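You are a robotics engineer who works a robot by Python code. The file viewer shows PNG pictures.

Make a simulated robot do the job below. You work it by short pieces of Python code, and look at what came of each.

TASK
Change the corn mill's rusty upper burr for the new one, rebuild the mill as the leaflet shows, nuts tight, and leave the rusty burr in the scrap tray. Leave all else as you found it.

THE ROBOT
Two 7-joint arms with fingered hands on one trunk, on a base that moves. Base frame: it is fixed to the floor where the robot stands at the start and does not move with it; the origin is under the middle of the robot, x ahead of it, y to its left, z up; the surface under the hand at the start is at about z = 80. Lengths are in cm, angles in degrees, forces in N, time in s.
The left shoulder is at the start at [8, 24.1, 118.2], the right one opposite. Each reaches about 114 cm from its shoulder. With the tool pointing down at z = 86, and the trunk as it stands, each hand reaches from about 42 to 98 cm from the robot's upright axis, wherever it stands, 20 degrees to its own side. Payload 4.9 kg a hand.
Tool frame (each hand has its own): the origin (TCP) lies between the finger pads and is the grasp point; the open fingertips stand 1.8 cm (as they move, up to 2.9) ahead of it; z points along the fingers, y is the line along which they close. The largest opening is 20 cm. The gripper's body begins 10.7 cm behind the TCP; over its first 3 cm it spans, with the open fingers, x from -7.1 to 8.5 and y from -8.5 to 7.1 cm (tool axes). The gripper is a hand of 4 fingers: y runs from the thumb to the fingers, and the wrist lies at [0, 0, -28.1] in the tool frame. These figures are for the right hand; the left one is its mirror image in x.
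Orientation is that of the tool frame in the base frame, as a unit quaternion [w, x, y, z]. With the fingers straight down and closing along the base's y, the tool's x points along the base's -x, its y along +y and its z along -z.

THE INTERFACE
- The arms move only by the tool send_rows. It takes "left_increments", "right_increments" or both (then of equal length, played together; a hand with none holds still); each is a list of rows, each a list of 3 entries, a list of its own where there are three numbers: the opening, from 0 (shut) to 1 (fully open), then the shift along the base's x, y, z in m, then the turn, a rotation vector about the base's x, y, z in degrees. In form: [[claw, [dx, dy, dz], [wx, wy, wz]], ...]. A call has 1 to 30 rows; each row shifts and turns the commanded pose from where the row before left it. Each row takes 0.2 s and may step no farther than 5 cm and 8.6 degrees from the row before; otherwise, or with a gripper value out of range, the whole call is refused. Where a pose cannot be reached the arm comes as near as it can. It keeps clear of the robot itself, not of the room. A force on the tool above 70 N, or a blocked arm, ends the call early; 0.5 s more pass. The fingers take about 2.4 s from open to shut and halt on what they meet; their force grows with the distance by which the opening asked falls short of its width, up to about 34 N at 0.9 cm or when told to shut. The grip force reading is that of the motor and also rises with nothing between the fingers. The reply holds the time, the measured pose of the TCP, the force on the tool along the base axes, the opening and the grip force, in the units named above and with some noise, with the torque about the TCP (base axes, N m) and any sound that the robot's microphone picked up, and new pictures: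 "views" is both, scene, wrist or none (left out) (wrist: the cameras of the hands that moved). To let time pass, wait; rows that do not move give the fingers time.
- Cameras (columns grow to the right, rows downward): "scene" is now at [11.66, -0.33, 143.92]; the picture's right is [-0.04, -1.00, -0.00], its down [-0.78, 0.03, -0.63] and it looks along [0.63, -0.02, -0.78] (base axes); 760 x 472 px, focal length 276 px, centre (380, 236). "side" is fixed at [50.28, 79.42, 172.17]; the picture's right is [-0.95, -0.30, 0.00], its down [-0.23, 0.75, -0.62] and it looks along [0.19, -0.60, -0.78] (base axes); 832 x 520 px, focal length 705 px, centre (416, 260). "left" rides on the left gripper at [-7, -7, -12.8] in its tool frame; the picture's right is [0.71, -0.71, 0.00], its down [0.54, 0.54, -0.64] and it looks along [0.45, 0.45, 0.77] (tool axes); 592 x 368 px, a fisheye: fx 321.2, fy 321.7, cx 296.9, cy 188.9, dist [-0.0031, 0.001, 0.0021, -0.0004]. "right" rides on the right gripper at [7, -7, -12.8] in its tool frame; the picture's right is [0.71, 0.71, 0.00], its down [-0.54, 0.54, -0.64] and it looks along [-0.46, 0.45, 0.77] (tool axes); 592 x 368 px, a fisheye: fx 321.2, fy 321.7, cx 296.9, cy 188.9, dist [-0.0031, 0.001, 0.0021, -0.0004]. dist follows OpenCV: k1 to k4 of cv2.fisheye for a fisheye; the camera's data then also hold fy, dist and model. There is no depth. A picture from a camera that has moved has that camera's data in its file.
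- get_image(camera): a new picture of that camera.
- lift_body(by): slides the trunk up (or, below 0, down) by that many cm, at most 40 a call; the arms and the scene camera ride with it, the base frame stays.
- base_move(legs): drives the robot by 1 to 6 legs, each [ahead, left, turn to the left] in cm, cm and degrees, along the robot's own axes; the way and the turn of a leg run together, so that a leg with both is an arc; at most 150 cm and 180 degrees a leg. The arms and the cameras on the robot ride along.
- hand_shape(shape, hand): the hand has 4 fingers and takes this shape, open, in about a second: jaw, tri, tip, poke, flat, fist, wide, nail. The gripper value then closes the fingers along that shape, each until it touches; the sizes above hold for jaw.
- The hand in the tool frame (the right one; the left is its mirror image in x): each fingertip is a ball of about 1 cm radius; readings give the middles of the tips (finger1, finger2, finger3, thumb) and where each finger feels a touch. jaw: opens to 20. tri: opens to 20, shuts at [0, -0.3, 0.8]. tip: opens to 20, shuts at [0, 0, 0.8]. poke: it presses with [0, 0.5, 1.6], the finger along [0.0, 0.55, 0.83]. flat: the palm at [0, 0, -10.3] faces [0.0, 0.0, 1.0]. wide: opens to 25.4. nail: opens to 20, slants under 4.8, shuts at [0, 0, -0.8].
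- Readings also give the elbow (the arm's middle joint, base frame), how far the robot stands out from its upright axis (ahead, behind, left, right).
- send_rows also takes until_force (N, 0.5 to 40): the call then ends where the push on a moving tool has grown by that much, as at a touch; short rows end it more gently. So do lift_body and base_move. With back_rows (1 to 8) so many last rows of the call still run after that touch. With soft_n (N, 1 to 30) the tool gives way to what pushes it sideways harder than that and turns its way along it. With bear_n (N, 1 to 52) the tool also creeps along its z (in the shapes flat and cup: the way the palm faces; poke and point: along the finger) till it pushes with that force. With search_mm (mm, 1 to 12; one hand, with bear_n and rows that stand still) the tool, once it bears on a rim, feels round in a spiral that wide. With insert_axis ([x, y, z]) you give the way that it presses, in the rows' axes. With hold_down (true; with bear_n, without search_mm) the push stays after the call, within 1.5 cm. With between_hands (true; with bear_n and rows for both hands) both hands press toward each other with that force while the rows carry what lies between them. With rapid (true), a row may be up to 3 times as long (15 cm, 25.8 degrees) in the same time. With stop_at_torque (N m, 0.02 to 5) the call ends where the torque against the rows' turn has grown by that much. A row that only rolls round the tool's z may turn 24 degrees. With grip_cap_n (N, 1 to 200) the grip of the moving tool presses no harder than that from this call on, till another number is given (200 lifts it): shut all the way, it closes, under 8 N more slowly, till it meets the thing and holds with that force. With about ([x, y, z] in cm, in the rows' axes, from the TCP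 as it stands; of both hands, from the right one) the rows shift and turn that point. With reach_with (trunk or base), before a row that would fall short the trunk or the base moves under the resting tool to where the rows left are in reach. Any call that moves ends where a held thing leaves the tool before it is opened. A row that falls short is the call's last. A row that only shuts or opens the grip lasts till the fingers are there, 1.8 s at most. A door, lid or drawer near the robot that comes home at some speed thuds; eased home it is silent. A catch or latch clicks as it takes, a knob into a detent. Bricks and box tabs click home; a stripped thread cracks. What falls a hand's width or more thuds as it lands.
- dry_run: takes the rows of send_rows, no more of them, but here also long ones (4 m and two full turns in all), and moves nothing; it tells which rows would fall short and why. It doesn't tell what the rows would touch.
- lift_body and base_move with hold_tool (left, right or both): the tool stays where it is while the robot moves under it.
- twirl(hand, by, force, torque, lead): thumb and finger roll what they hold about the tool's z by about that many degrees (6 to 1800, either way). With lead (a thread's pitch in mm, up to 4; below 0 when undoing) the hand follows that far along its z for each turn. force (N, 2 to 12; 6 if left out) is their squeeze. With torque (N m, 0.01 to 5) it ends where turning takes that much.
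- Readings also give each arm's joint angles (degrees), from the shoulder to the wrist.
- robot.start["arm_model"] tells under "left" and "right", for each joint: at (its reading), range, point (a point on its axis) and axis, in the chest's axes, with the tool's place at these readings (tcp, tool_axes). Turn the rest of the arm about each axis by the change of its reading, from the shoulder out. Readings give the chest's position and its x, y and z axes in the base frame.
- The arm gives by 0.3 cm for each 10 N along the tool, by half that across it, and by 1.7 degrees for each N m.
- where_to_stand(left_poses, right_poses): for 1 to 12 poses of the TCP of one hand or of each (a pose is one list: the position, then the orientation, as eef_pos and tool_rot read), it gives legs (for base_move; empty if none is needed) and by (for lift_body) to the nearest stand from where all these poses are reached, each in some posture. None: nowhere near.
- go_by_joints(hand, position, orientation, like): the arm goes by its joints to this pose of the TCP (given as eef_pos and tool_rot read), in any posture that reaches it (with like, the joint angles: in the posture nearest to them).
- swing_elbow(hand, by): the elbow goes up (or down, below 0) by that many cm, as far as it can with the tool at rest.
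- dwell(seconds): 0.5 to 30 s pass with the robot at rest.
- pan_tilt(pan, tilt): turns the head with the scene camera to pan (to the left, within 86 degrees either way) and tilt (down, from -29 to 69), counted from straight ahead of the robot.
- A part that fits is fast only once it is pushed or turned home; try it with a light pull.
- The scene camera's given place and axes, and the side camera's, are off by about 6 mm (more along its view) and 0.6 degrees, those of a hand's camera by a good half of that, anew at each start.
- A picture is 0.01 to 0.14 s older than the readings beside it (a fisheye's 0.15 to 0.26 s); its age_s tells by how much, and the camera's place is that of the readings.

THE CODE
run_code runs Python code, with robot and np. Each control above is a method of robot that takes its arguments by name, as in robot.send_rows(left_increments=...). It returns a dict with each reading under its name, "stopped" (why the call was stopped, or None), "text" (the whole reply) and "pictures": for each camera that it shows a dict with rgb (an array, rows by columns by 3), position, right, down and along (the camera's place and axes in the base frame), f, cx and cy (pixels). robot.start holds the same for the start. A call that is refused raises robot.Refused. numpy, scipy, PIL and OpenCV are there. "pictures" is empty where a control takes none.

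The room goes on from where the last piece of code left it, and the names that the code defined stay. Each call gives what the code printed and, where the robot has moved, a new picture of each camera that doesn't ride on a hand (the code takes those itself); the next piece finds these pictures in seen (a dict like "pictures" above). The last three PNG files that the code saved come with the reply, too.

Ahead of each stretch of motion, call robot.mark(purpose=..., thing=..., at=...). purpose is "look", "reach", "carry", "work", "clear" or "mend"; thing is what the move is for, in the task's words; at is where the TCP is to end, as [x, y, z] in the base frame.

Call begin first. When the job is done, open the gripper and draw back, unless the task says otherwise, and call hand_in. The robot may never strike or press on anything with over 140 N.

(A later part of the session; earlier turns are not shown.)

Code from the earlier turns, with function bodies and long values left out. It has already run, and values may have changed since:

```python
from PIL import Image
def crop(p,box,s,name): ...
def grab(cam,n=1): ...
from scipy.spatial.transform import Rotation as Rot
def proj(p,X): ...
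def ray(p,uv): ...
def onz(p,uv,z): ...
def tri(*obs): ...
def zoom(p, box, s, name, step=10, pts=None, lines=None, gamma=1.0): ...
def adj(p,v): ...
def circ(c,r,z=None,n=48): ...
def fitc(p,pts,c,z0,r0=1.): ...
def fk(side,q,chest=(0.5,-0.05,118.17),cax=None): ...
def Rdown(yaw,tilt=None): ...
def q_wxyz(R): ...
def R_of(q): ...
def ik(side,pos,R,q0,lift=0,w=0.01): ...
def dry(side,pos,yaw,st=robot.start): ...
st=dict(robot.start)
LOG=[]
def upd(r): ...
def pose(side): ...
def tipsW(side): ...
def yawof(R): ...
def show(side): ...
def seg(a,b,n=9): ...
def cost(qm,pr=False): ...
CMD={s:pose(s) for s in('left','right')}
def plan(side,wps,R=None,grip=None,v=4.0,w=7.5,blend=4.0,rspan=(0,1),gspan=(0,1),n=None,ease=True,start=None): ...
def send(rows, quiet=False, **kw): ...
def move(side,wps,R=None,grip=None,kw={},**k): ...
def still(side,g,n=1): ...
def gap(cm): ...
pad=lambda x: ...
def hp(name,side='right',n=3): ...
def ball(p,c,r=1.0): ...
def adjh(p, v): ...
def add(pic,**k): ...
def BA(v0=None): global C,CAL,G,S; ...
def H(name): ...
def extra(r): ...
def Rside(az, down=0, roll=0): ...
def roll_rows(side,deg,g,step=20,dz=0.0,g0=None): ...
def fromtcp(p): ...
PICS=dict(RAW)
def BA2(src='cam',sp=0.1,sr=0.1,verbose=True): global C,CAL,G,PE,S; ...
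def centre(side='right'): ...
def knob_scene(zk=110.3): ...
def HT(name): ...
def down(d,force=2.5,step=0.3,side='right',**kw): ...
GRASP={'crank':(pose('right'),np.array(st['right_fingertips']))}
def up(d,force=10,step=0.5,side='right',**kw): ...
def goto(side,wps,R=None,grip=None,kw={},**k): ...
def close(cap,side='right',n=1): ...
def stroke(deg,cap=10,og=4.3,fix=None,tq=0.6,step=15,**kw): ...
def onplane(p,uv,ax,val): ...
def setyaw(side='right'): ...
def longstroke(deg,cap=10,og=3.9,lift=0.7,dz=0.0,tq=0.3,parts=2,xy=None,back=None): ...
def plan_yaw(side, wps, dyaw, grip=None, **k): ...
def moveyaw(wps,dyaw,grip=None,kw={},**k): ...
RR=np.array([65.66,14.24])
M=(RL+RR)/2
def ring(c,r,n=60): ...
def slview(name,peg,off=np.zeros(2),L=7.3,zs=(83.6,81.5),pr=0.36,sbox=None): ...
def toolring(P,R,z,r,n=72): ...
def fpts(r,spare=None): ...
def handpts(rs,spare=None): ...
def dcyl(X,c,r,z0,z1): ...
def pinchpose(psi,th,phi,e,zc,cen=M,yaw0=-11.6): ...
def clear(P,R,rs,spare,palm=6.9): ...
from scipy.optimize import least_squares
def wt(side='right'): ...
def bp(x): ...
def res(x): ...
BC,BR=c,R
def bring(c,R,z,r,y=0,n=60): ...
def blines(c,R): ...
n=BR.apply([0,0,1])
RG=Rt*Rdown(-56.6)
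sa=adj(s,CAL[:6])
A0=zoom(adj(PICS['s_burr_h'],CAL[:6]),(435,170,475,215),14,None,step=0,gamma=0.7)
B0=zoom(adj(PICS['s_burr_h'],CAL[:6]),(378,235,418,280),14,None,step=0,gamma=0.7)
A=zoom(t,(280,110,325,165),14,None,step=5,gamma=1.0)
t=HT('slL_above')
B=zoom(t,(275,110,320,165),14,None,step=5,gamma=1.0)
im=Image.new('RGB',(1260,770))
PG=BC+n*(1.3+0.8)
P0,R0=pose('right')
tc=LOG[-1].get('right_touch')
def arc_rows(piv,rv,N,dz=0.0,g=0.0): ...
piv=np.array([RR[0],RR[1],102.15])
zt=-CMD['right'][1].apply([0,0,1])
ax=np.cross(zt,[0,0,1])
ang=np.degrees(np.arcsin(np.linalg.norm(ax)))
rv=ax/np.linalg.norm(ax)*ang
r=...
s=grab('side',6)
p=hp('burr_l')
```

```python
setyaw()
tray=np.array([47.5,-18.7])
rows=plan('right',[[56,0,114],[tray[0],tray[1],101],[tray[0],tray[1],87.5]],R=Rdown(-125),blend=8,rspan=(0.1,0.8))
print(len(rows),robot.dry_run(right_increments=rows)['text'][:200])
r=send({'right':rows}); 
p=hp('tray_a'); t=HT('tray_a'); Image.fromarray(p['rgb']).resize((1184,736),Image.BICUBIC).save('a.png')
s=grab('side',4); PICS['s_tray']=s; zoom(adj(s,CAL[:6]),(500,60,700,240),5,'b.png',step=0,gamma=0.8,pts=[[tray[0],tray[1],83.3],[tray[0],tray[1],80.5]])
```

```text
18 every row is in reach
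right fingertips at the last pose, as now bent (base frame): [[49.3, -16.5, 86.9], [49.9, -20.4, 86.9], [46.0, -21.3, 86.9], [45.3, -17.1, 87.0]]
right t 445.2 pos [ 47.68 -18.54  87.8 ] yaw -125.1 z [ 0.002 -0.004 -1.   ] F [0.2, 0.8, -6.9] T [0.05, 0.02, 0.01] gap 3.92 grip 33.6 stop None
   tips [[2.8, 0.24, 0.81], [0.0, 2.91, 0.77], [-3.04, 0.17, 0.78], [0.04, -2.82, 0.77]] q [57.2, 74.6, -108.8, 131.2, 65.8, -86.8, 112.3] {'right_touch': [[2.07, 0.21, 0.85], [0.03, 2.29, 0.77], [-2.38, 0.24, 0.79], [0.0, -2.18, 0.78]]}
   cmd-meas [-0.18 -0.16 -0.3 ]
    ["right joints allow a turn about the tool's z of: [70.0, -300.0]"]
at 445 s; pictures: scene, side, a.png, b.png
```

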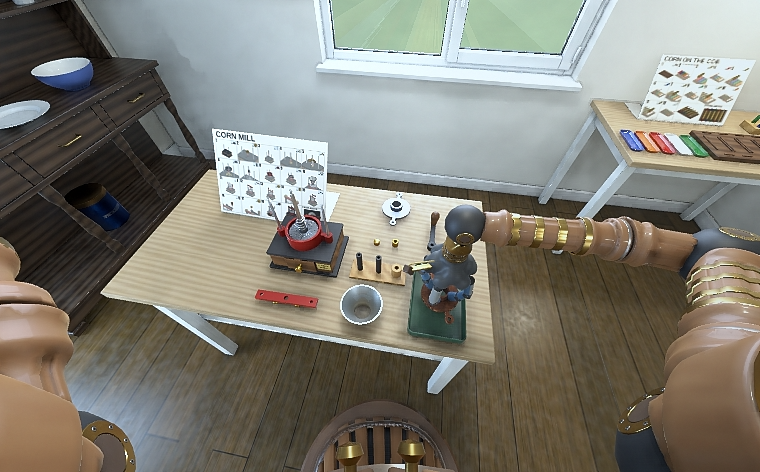

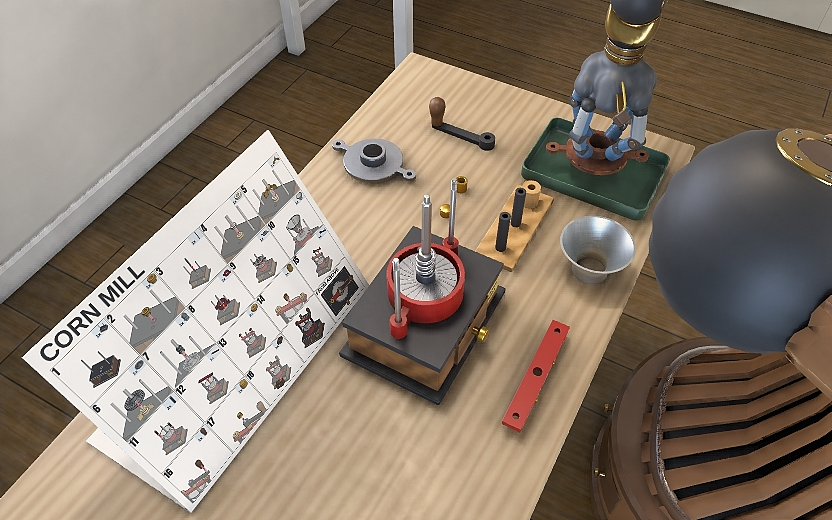

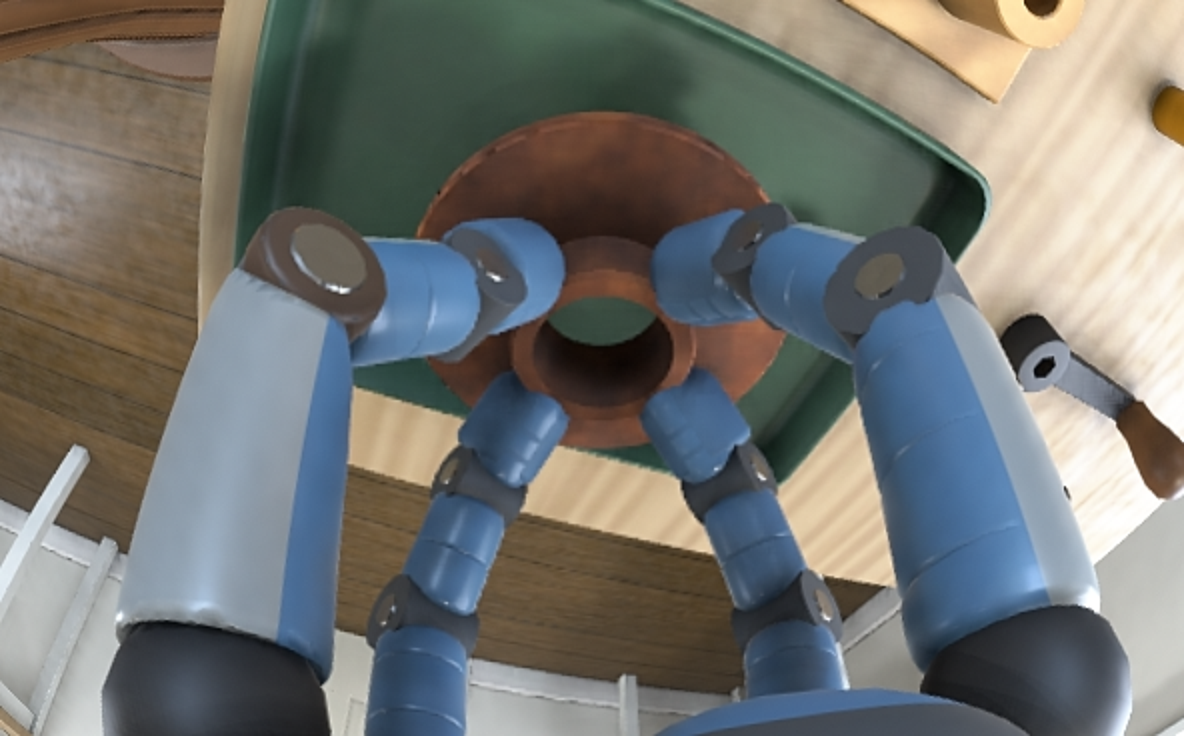

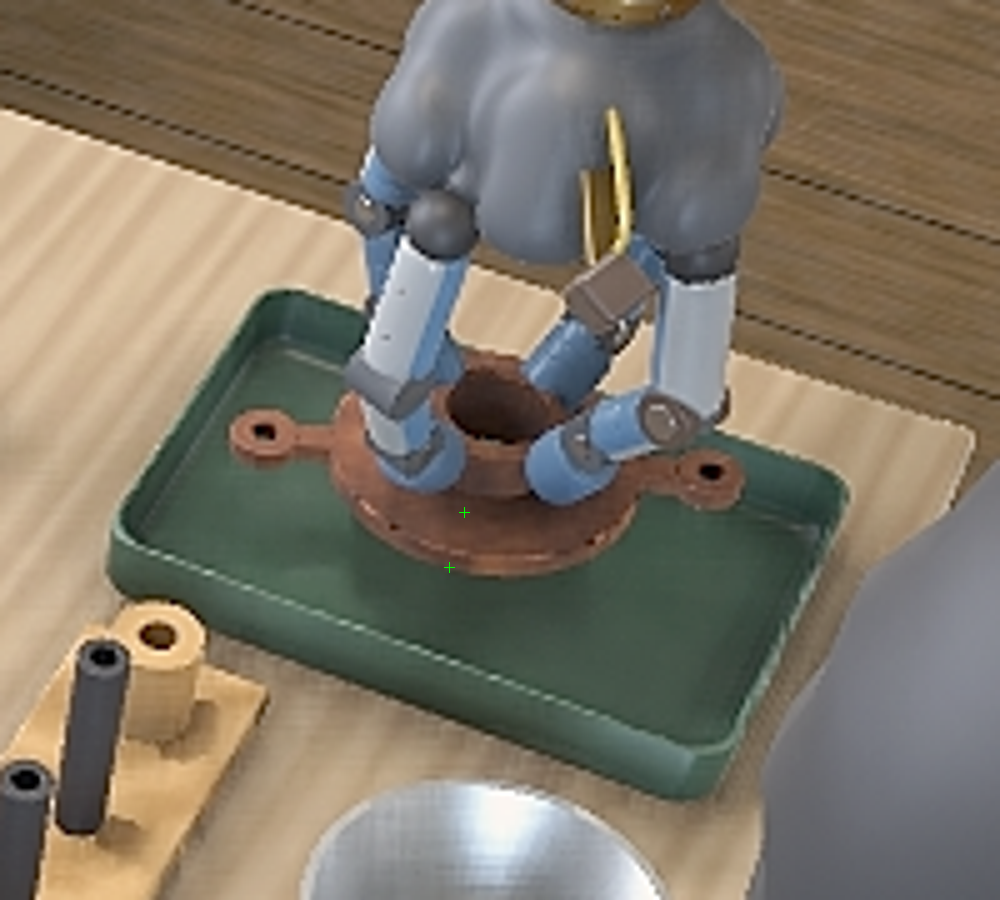

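```python
r=down(5.4,force=5,step=0.3); wt(); Pt=pose('right')[0]
if r['stopped'] and Pt[2]<85.0:
    setyaw(); robot.mark(purpose='clear',thing='rusty upper burr',at=[Pt[0],Pt[1],90])
    r=send({'right':still('right',gap(7),1)},quiet=True)
    r=move('right',[[Pt[0],Pt[1],89]],v=2.5)
    p=hp('tray_b'); Image.fromarray(p['rgb']).resize((1184,736),Image.BICUBIC).save('a.png')
s=grab('side',6); PICS['s_new']=s; sa=adj(s,CAL[:6])
NC=np.array([86.4,-9.3,82.0]); NR=Rot.from_euler('z',-13.5-90,degrees=True)
zoom(sa,(325,125,425,195),10,'b.png',step=0,gamma=0.9,lines=blines(NC,NR))
```

```text
right t 448.7 pos [ 47.68 -18.79  84.12] yaw -125.1 z [ 0.003 -0.005 -1.   ] F [0.1, 0.4, -6.3] T [-0.02, -0.03, 0.0] gap 3.93 grip 34.0 stop stopped in row 15 (right hand): the force on the tool changed by as much as was asked; the commanded pose now lies on the row's line, as far along as the tool got
   tips [[2.8, 0.24, 0.81], [0.06, 2.9, 0.89], [-3.04, 0.17, 0.78], [0.04, -2.82, 0.77]] q [57.6, 72.1, -112.6, 128.7, 61.6, -84.8, 111.1] {'right_touch': [[2.12, 0.2, 0.82], [-0.01, 2.29, 0.77], [-2.39, 0.23, 0.76], [0.03, -2.22, 0.73]]}
   cmd-meas [0. 0. 0.]
    ["right joints allow a turn about the tool's z of: [80.0, -310.0]", "stopped in row 15 (right hand): the force on the tool changed by as much as was asked; the commanded pose now lies on the row's line, as far along as the tool got"]
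tips [[49.49, -16.64, 83.3], [50.09, -20.41, 83.25], [46.07, -21.38, 83.35], [45.4, -17.14, 83.33]]
touch [[49.06, -17.17, 83.3], [49.55, -20.12, 83.36], [46.5, -20.88, 83.37], [45.88, -17.49, 83.38]]
right t 450.9 pos [ 47.5  -18.88  89.12] yaw -125.1 z [ 0.002 -0.004 -1.   ] F [0.1, -1.0, -0.5] T [-0.02, -0.01, 0.02] gap 7.12 grip 0.1 stop None
   tips [[4.45, -0.01, 0.8], [-0.08, 4.54, 0.77], [-4.45, 0.0, 0.76], [-0.03, -4.44, 0.84]] q [57.5, 75.1, -107.5, 132.0, 67.0, -87.6, 112.4] {}
   cmd-meas [ 0.18  0.09 -0.12]
    ["right joints allow a turn about the tool's z of: [70.0, -300.0]"]
at 451 s; pictures: scene, side, a.png, b.png
```

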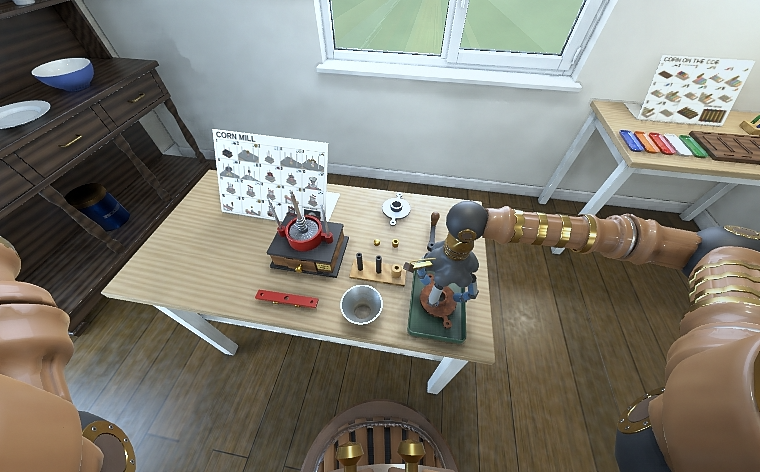

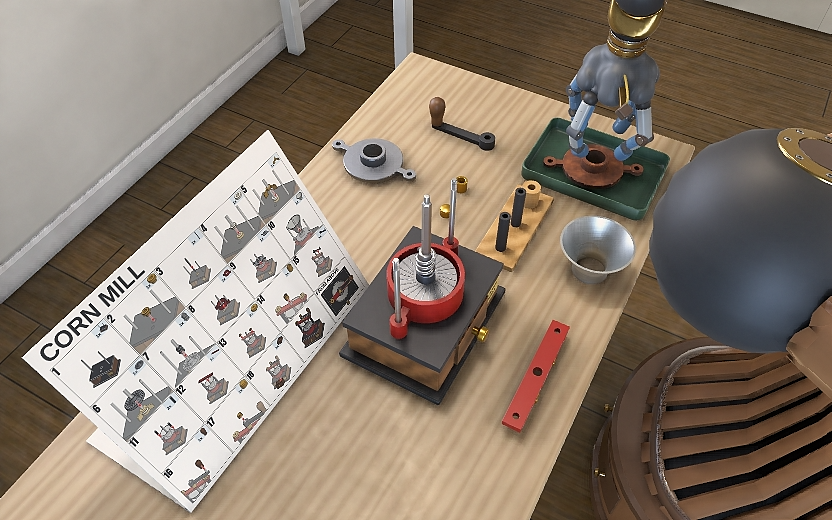

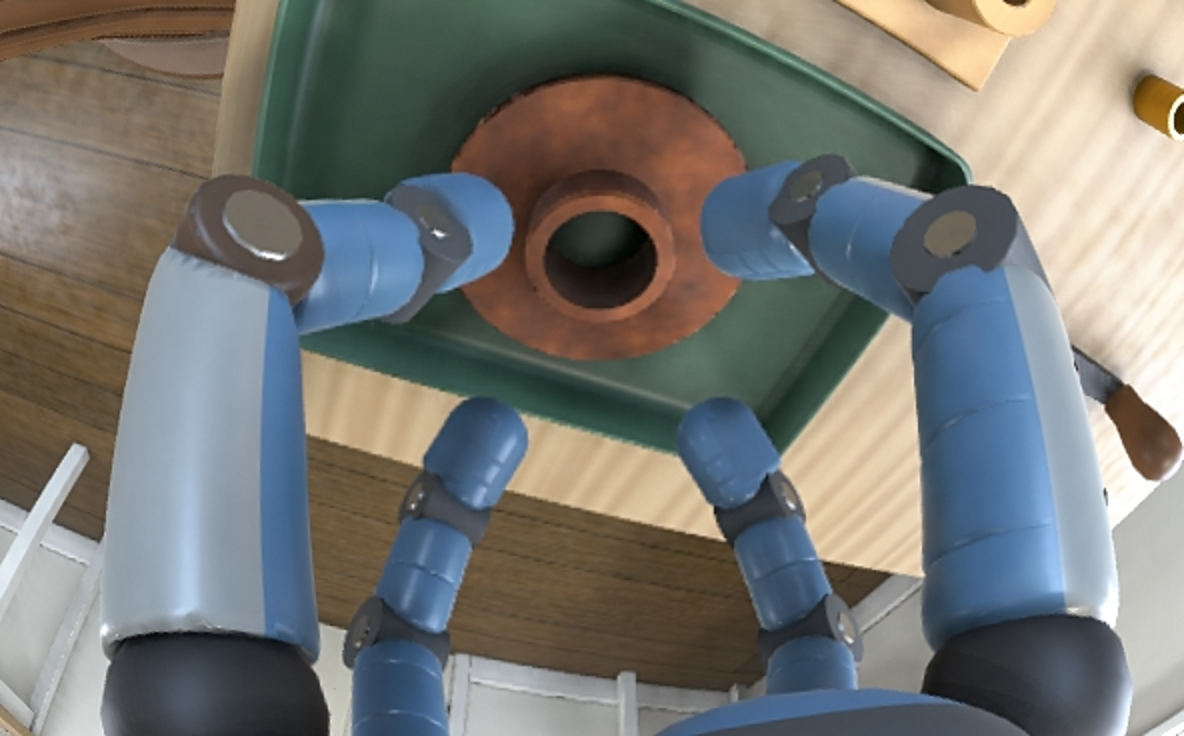

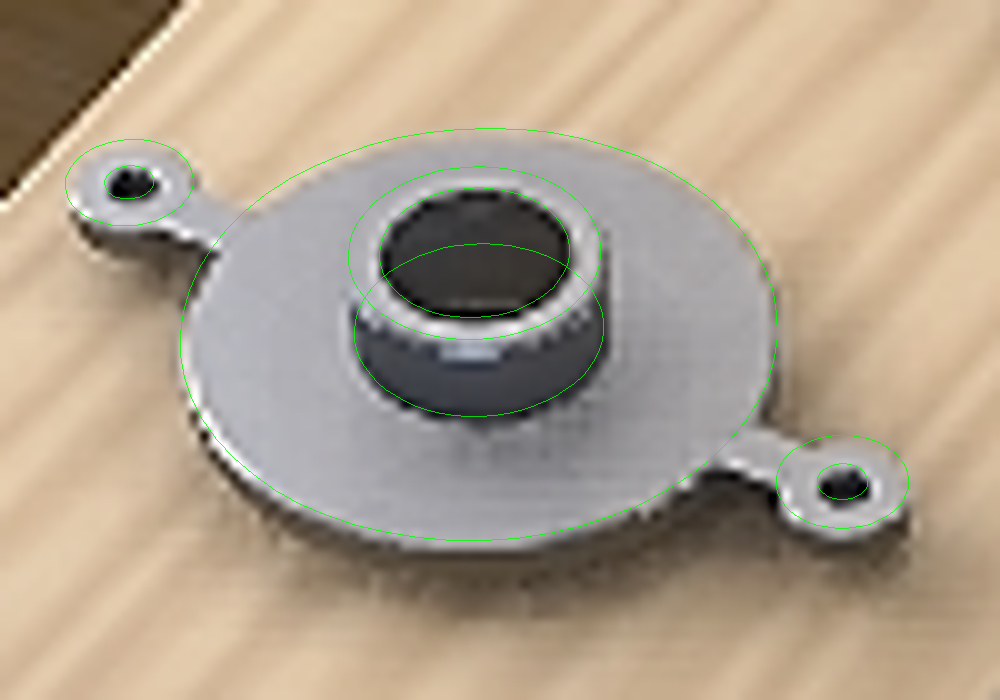

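```python
robot.mark(purpose='reach',thing='new upper burr',at=[86.4,-9.3,84.3])
rows=plan('right',[[52,-18,96],[82,-10.3,96],[86.4,-9.3,92],[86.4,-9.3,87.5]],R=Rdown(-58.5),grip=gap(7),blend=[5,5,2],rspan=(0.05,0.75))
print(len(rows),robot.dry_run(right_increments=rows)['text'][:200])
r=send({'right':rows})
p=hp('new_a'); t=HT('new_a'); zoom(t,(190,0,410,250),4.5,'a.png',step=10,lines=blines(NC,NR))
```

```text
16 every row is in reach
right fingertips at the last pose, as now bent (base frame): [[84.0, -5.4, 86.7], [90.1, -6.9, 86.7], [88.7, -13.0, 86.7], [82.6, -11.5, 86.7]]
right t 454.4 pos [86.29 -9.22 87.46] yaw -58.7 z [-0.001  0.003 -1.   ] F [-0.1, -0.2, -0.4] T [0.0, 0.03, 0.01] gap 7.12 grip 0.1 stop None
   tips [[4.45, -0.01, 0.8], [-0.08, 4.54, 0.77], [-4.45, 0.0, 0.76], [-0.03, -4.44, 0.84]] q [14.4, 77.6, -93.2, 51.0, 82.4, -79.5, 6.2] {}
   cmd-meas [ 0.11 -0.08  0.04]
    ["right joints allow a turn about the tool's z of: [170.0, -170.0]"]
at 454 s; pictures: scene, side, a.png
```

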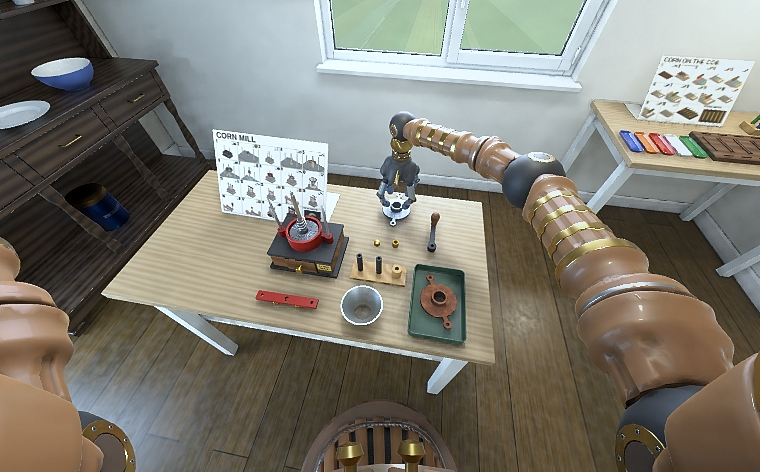

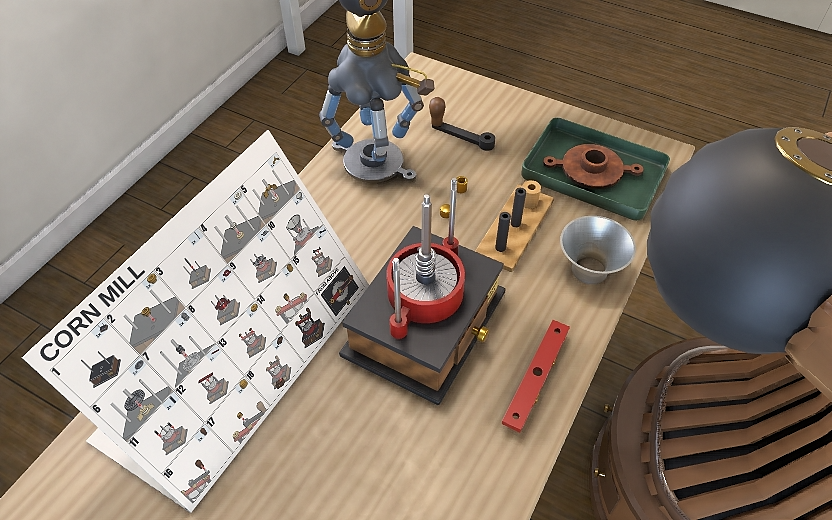

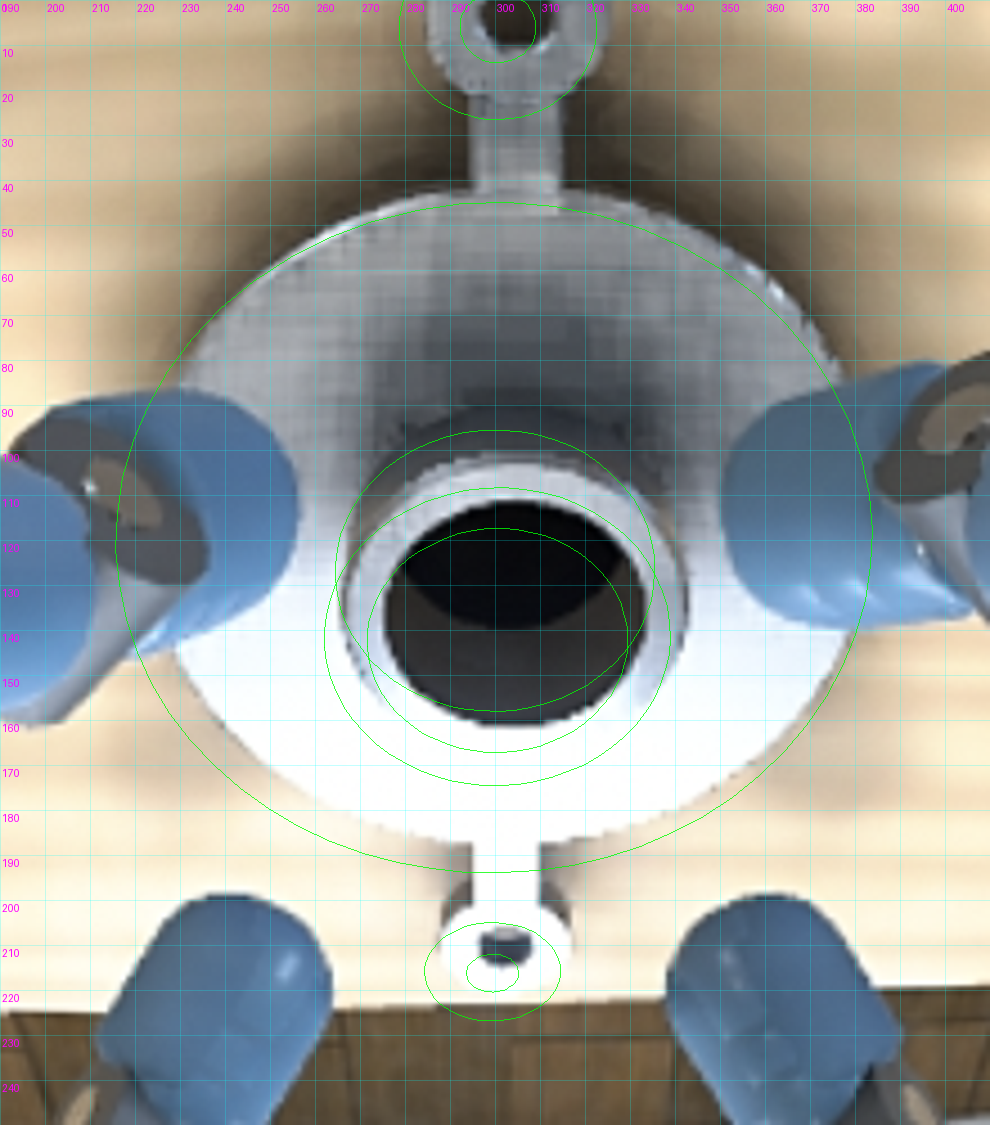

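```python
def ext(t,L):
    q=proj(t,L); return np.r_[q[:,0].min(),q[:,0].max(),q[:,1].min(),q[:,1].max()]
def res(x):
    c=x[:3]; R=Rot.from_euler('z',x[3]-90,degrees=True); X=c+R.apply([[0,-7.8,0],[0,7.8,0]])
    a=proj(t,X)-np.array([[304.8,3.0],[302.2,210.3]])
    b=ext(t,bring(c,R,1.9,1.75,n=200))-np.array([275,333.5,111,161.2])
    d=ext(t,bring(c,R,0,5.45,n=200))[2:]-np.array([41.8,187.3])
    return np.r_[a.ravel(),b,d]
f=least_squares(res,[86.4,-9.3,82,-13.5]); print(f.x.round(2),f.fun.round(1))
NC=f.x[:3].copy(); nyaw=f.x[3]
zg=81.7+1.5+0.8
r=goto('right',[[NC[0],NC[1],85.5],[NC[0],NC[1],zg]],Rdown(nyaw-45),gap(6.2),v=1.2,blend=0.7,kw=dict(until_force=3))
p=hp('new_b'); t=HT('new_b'); NR=Rot.from_euler('z',nyaw-90,degrees=True); zoom(t,(190,0,410,270),4.2,'a.png',step=10,lines=blines(NC,NR))
```

```text
[ 86.33  -9.04  81.46 -13.55] [ 0.  -0.1  0.   0.2  0.5 -0.5  0.1 -0.3 -0.1  0.3]
right t 456.5 pos [86.46 -9.03 83.94] yaw -58.8 z [ 0.     0.004 -1.   ] F [0.0, -0.1, -0.2] T [0.03, -0.04, 0.01] gap 6.41 grip 0.1 stop None
   tips [[4.06, -0.05, 0.83], [-0.02, 4.24, 0.81], [-4.05, 0.01, 0.8], [-0.05, -4.22, 0.82]] q [12.7, 75.8, -94.6, 47.3, 82.6, -76.7, 4.7] {}
   cmd-meas [-0.13 -0.01  0.06]
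    ["right joints allow a turn about the tool's z of: [170.0, -170.0]"]
at 456 s; pictures: scene, side, a.png
```

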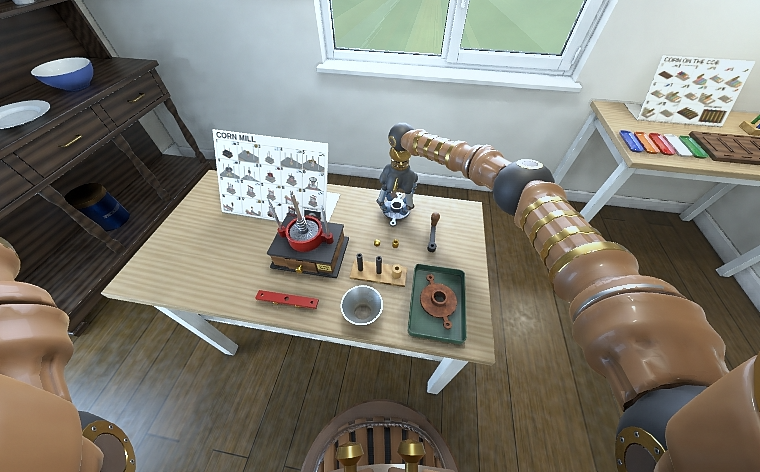

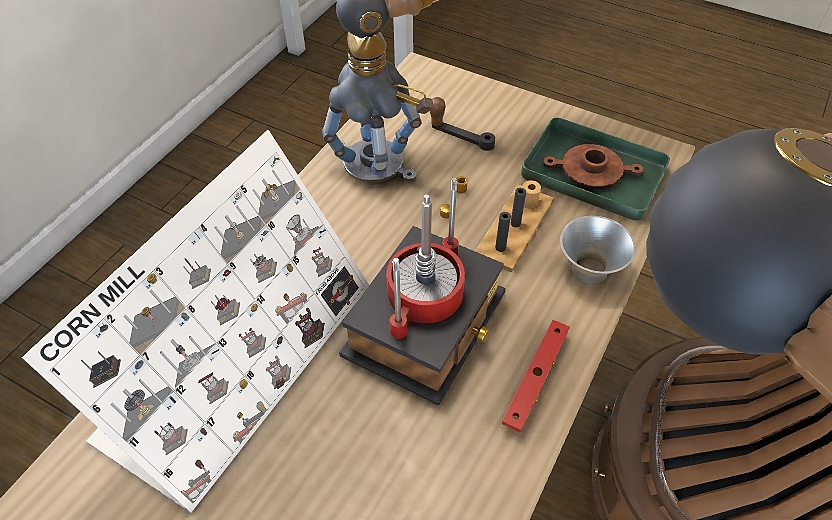

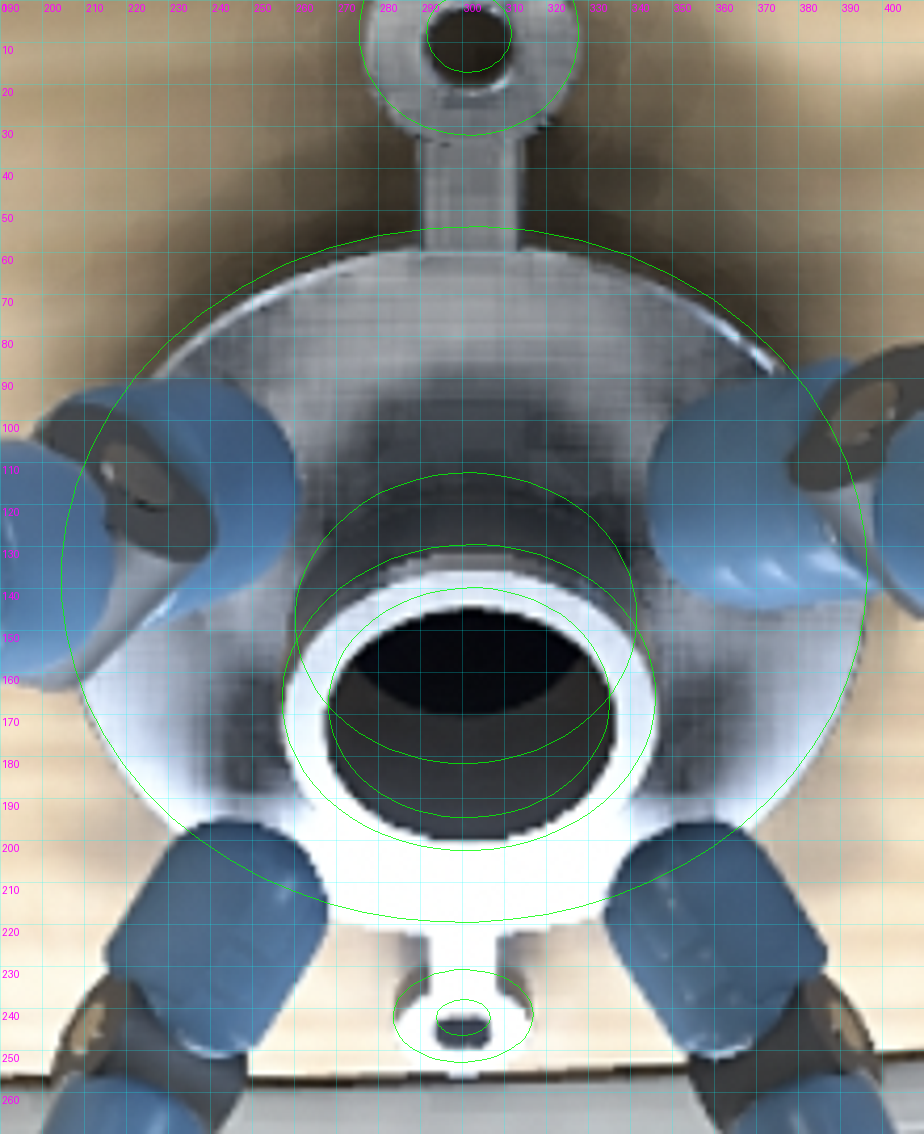

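```python
def fitburr(t,near,far,bore,fl,x0,tilt=False):
    def mk(x): return x[:3],(Rot.from_rotvec(np.radians([x[4],x[5],0])) if tilt else Rot.identity())*Rot.from_euler('z',x[3]-90,degrees=True)
    def res(x):
        c,R=mk(x); X=c+R.apply([[0,-7.8,0],[0,7.8,0]])
        a=proj(t,X)-np.array([near,far]); b=ext(t,bring(c,R,1.9,1.75,n=200))-np.array(bore); d=ext(t,bring(c,R,0,5.45,n=200))[2:]-np.array(fl)
        return np.r_[a.ravel(),b,d]
    f=least_squares(res,list(x0)+([0,0] if tilt else [])); print(f.x.round(2),f.fun.round(1)); return mk(f.x)
c,R=fitburr(t,(301.3,11),(300.2,245.5),(267,336.5,144.5,200),(58,222.7),[86.4,-9,81.6,-13.5])
P=pose('right')[0]; print('pad above flange',P[2]-0.8-c[2],'offset',(c-P)[:2].round(2))
```

```text
[ 86.43  -9.08  81.72 -13.48] [ 0.1 -0.3  0.2  0.5  0.5 -0.7 -0.3 -0.4  0.4  0.2]
pad above flange 1.424339295389828 offset [-0.03 -0.05]
at 456 s; pictures: none, as the robot has not moved
```

```python
r=close(34,n=2); cc=centre(); GRASP['new']=pose('right')
tc=LOG[-1].get('right_touch',[None])
if all(tc):
    robot.mark(purpose='carry',thing='new upper burr',at=[M[0],M[1],98.8])
    P=CMD['right'][0]
    r=move('right',[[P[0],P[1],87]],v=1.5)
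    if not r['stopped'] and st['right_wrist_force'][2]<-5:
        rows=plan('right',[[85,-8,105],[72,11,117.5],[M[0],M[1],117],[M[0],M[1],113.6]],R=Rdown(33.3),blend=[8,6,2],rspan=(0.1,0.8),v=3.5)
        print(len(rows),robot.dry_run(right_increments=rows)['text'][:100])
        r=send({'right':rows}); centre()
        r=goto('right',[[M[0],M[1],109.3]],v=1.5,kw=dict(until_force=3)); centre()
p=hp('new_c'); t=HT('new_c'); Image.fromarray(p['rgb']).resize((1184,736),Image.BICUBIC).save('a.png')
s=grab('side',6); PICS['s_new_c']=s; zoom(adj(s,CAL[:6]),(370,150,490,300),7,'b.png',step=0,gamma=0.9)
```

```text
right t 459.1 pos [86.25 -8.94 83.99] yaw -58.8 z [-0.002  0.001 -1.   ] F [-0.3, 0.1, -2.4] T [-0.01, 0.02, -0.02] gap 3.96 grip 27.3 stop None
   tips [[2.74, 0.07, 0.69], [-0.03, 3.14, 0.69], [-3.06, 0.13, 0.67], [-0.01, -2.7, 0.85]] q [12.9, 75.8, -94.7, 47.8, 82.5, -76.7, 5.0] {'right_touch': [[2.14, 0.14, 0.73], [0.01, 2.43, 0.78], [-2.33, 0.1, 0.76], [-0.06, -2.07, 0.84]]}
   cmd-meas [ 0.08 -0.1   0.01]
    ["right joints allow a turn about the tool's z of: [170.0, -170.0]"]
   centre tool [-0.16  0.22] r 2.91 world [86.52 -8.96 83.26]
right t 460.7 pos [86.36 -9.02 87.08] yaw -58.8 z [-0.003  0.004 -1.   ] F [-0.1, -0.6, -7.5] T [-0.02, 0.05, 0.0] gap 3.94 grip 34.4 stop None
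   tips [[2.74, 0.07, 0.69], [0.05, 3.01, 0.67], [-2.97, 0.12, 0.68], [-0.01, -2.7, 0.85]] q [14.3, 77.5, -93.4, 50.9, 82.4, -79.2, 6.4] {'right_touch': [[2.17, 0.08, 0.68], [-0.07, 2.43, 0.73], [-2.3, -0.03, 0.76], [0.02, -2.13, 0.83]]}
   cmd-meas [-0.03 -0.02 -0.08]
    ["right joints allow a turn about the tool's z of: [170.0, -170.0]"]
21 every row is in reach
right fingertips at the last pose, as now bent (base frame): [[64.9, 20.4, 112
right t 462.2 pos [85.75 -8.39 96.08] yaw -51.6 z [ 0.005  0.002 -1.   ] F [0.3, -0.1, 0.5] T [0.0, 0.01, -0.01] gap 2.15 grip 0.2 stop stopped in row 6 (right hand): the held thing left the tool; the commanded pose is now the measured one
   tips [[1.99, -0.01, 0.86], [-0.04, 2.17, 0.87], [-2.15, -0.02, 0.78], [-0.07, -2.01, 0.85]] q [17.0, 84.1, -92.5, 58.6, 86.1, -84.2, 3.6] {}
   cmd-meas [0. 0. 0.]
    ["right joints allow a turn about the tool's z of: [170.0, -170.0]", 'stopped in row 6 (right hand): the held thing left the tool; the commanded pose is now the measured one']
   centre tool [-0.08  0.08] r 2.08 world [85.87 -8.4  95.24]
right t 478.2 pos [ 67.18  21.89 109.03] yaw -51.7 z [ 0.003  0.001 -1.   ] F [0.3, -0.3, 0.3] T [-0.02, -0.01, 0.01] gap 0.0 grip 34.0 stop None
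   tips [[0.87, 0.21, 0.8], [0.01, 0.71, 0.85], [-0.94, -0.03, 0.87], [0.0, -0.64, 0.8]] q [-3.2, 90.8, -86.1, 72.6, 89.2, -93.6, 37.5] {}
   cmd-meas [ 0.05 -0.02  0.27]
    ["right joints allow a turn about the tool's z of: [130.0, -200.0]"]
   centre tool [-0.03  0.05] r 0.8 world [ 67.24  21.89 108.2 ]
at 478 s; pictures: scene, side, a.png, b.png
```

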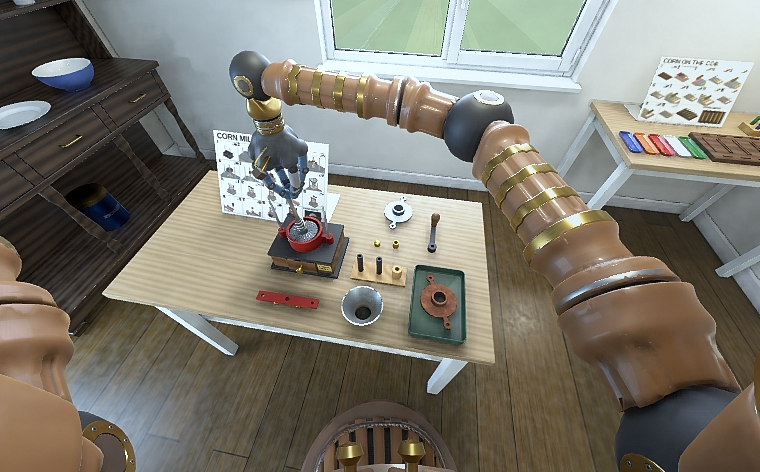

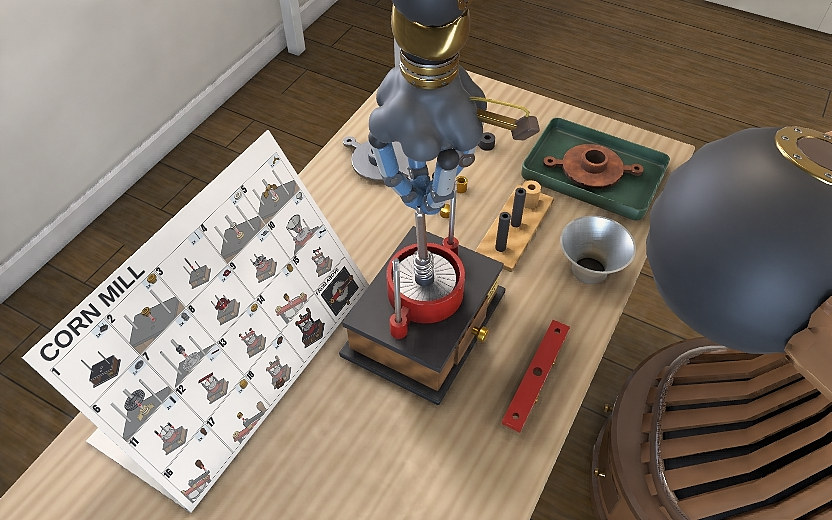

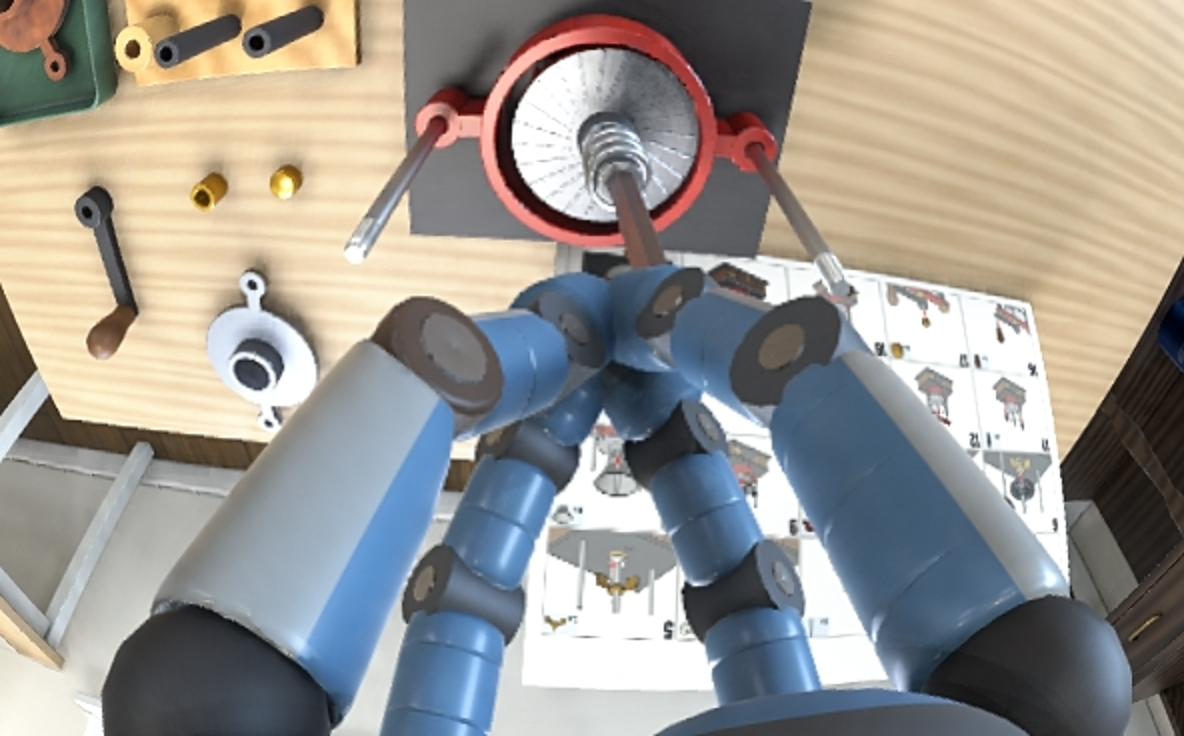

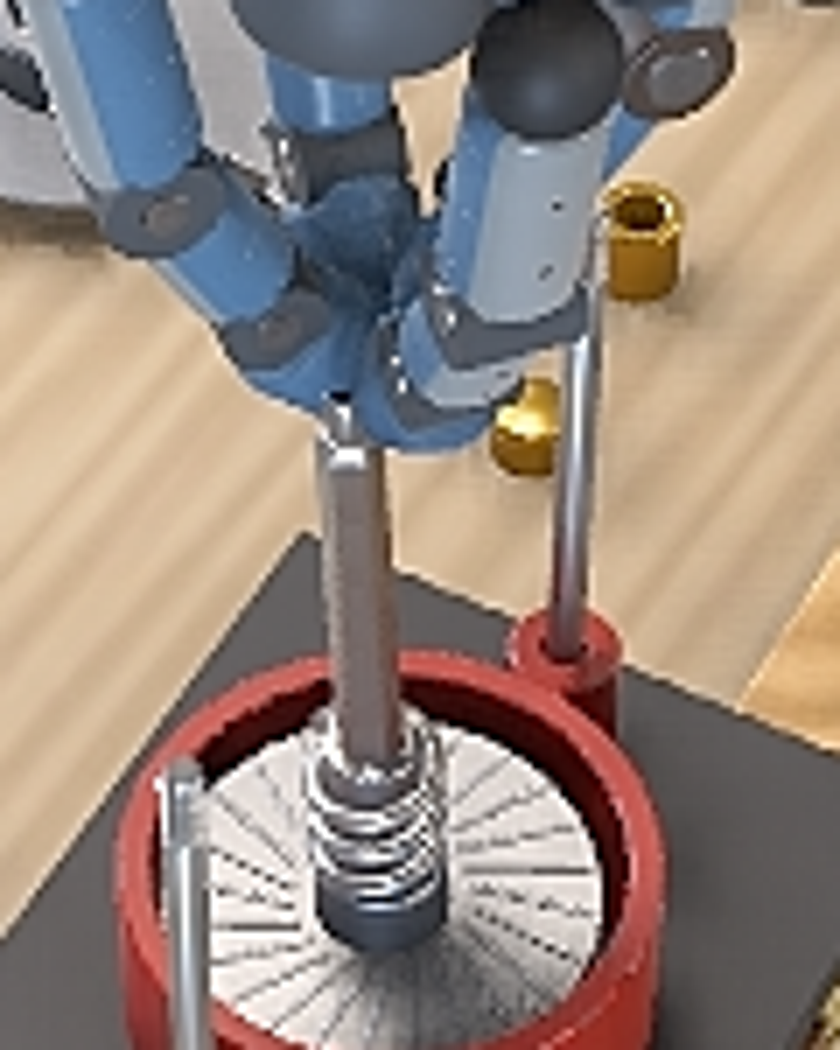

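```python
for l in LOG[-4:]: print(l['time_s'],{k:v for k,v in l.items() if k in('heard','sound','stopped')},[x for x in l['text'].split('\n') if 'heard' in x or 'sound' in x])
robot.mark(purpose='mend',thing='mill shaft',at=[67.2,21.9,113])
P=pose('right')[0]; CMD['right']=pose('right')
r=up(4,force=4,step=0.5)
r=upd(robot.dwell(seconds=0.5))
p=hp('shaft_a'); t=HT('shaft_a'); ln=[np.array([[M[0],M[1],z] for z in np.linspace(92,108.9,20)]),ring([M[0],M[1],92.8],5.5)]
zoom(t,(200,0,410,160),5.5,'a.png',step=0,lines=ln)
s=grab('side',6); PICS['s_shaft_a']=s; zoom(adj(s,CAL[:6]),(370,170,490,345),6,'b.png',step=0,gamma=0.9,lines=ln)
zoom(adj(s,CAL[:6]),(325,115,445,205),9,'c.png',step=0,gamma=0.9)
```

```text
459.1 {'stopped': None} []
460.7 {'stopped': None} []
462.2 {'stopped': 'stopped in row 6 (right hand): the held thing left the tool; the commanded pose is now the measured one'} []
478.2 {'stopped': None} []
right t 480.4 pos [ 67.32  21.78 113.19] yaw -51.6 z [ 0.005  0.002 -1.   ] F [-0.3, 0.1, 0.5] T [-0.02, 0.02, -0.02] gap 0.0 grip 33.9 stop None
   tips [[0.87, 0.21, 0.8], [0.01, 0.71, 0.85], [-0.94, -0.03, 0.87], [0.0, -0.64, 0.8]] q [-3.5, 93.6, -84.6, 71.7, 91.3, -95.8, 37.1] {}
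   cmd-meas [-0.14  0.11 -0.16]
    ["right joints allow a turn about the tool's z of: [130.0, -200.0]"]
at 481 s; pictures: scene, side, a.png, b.png, c.png
```

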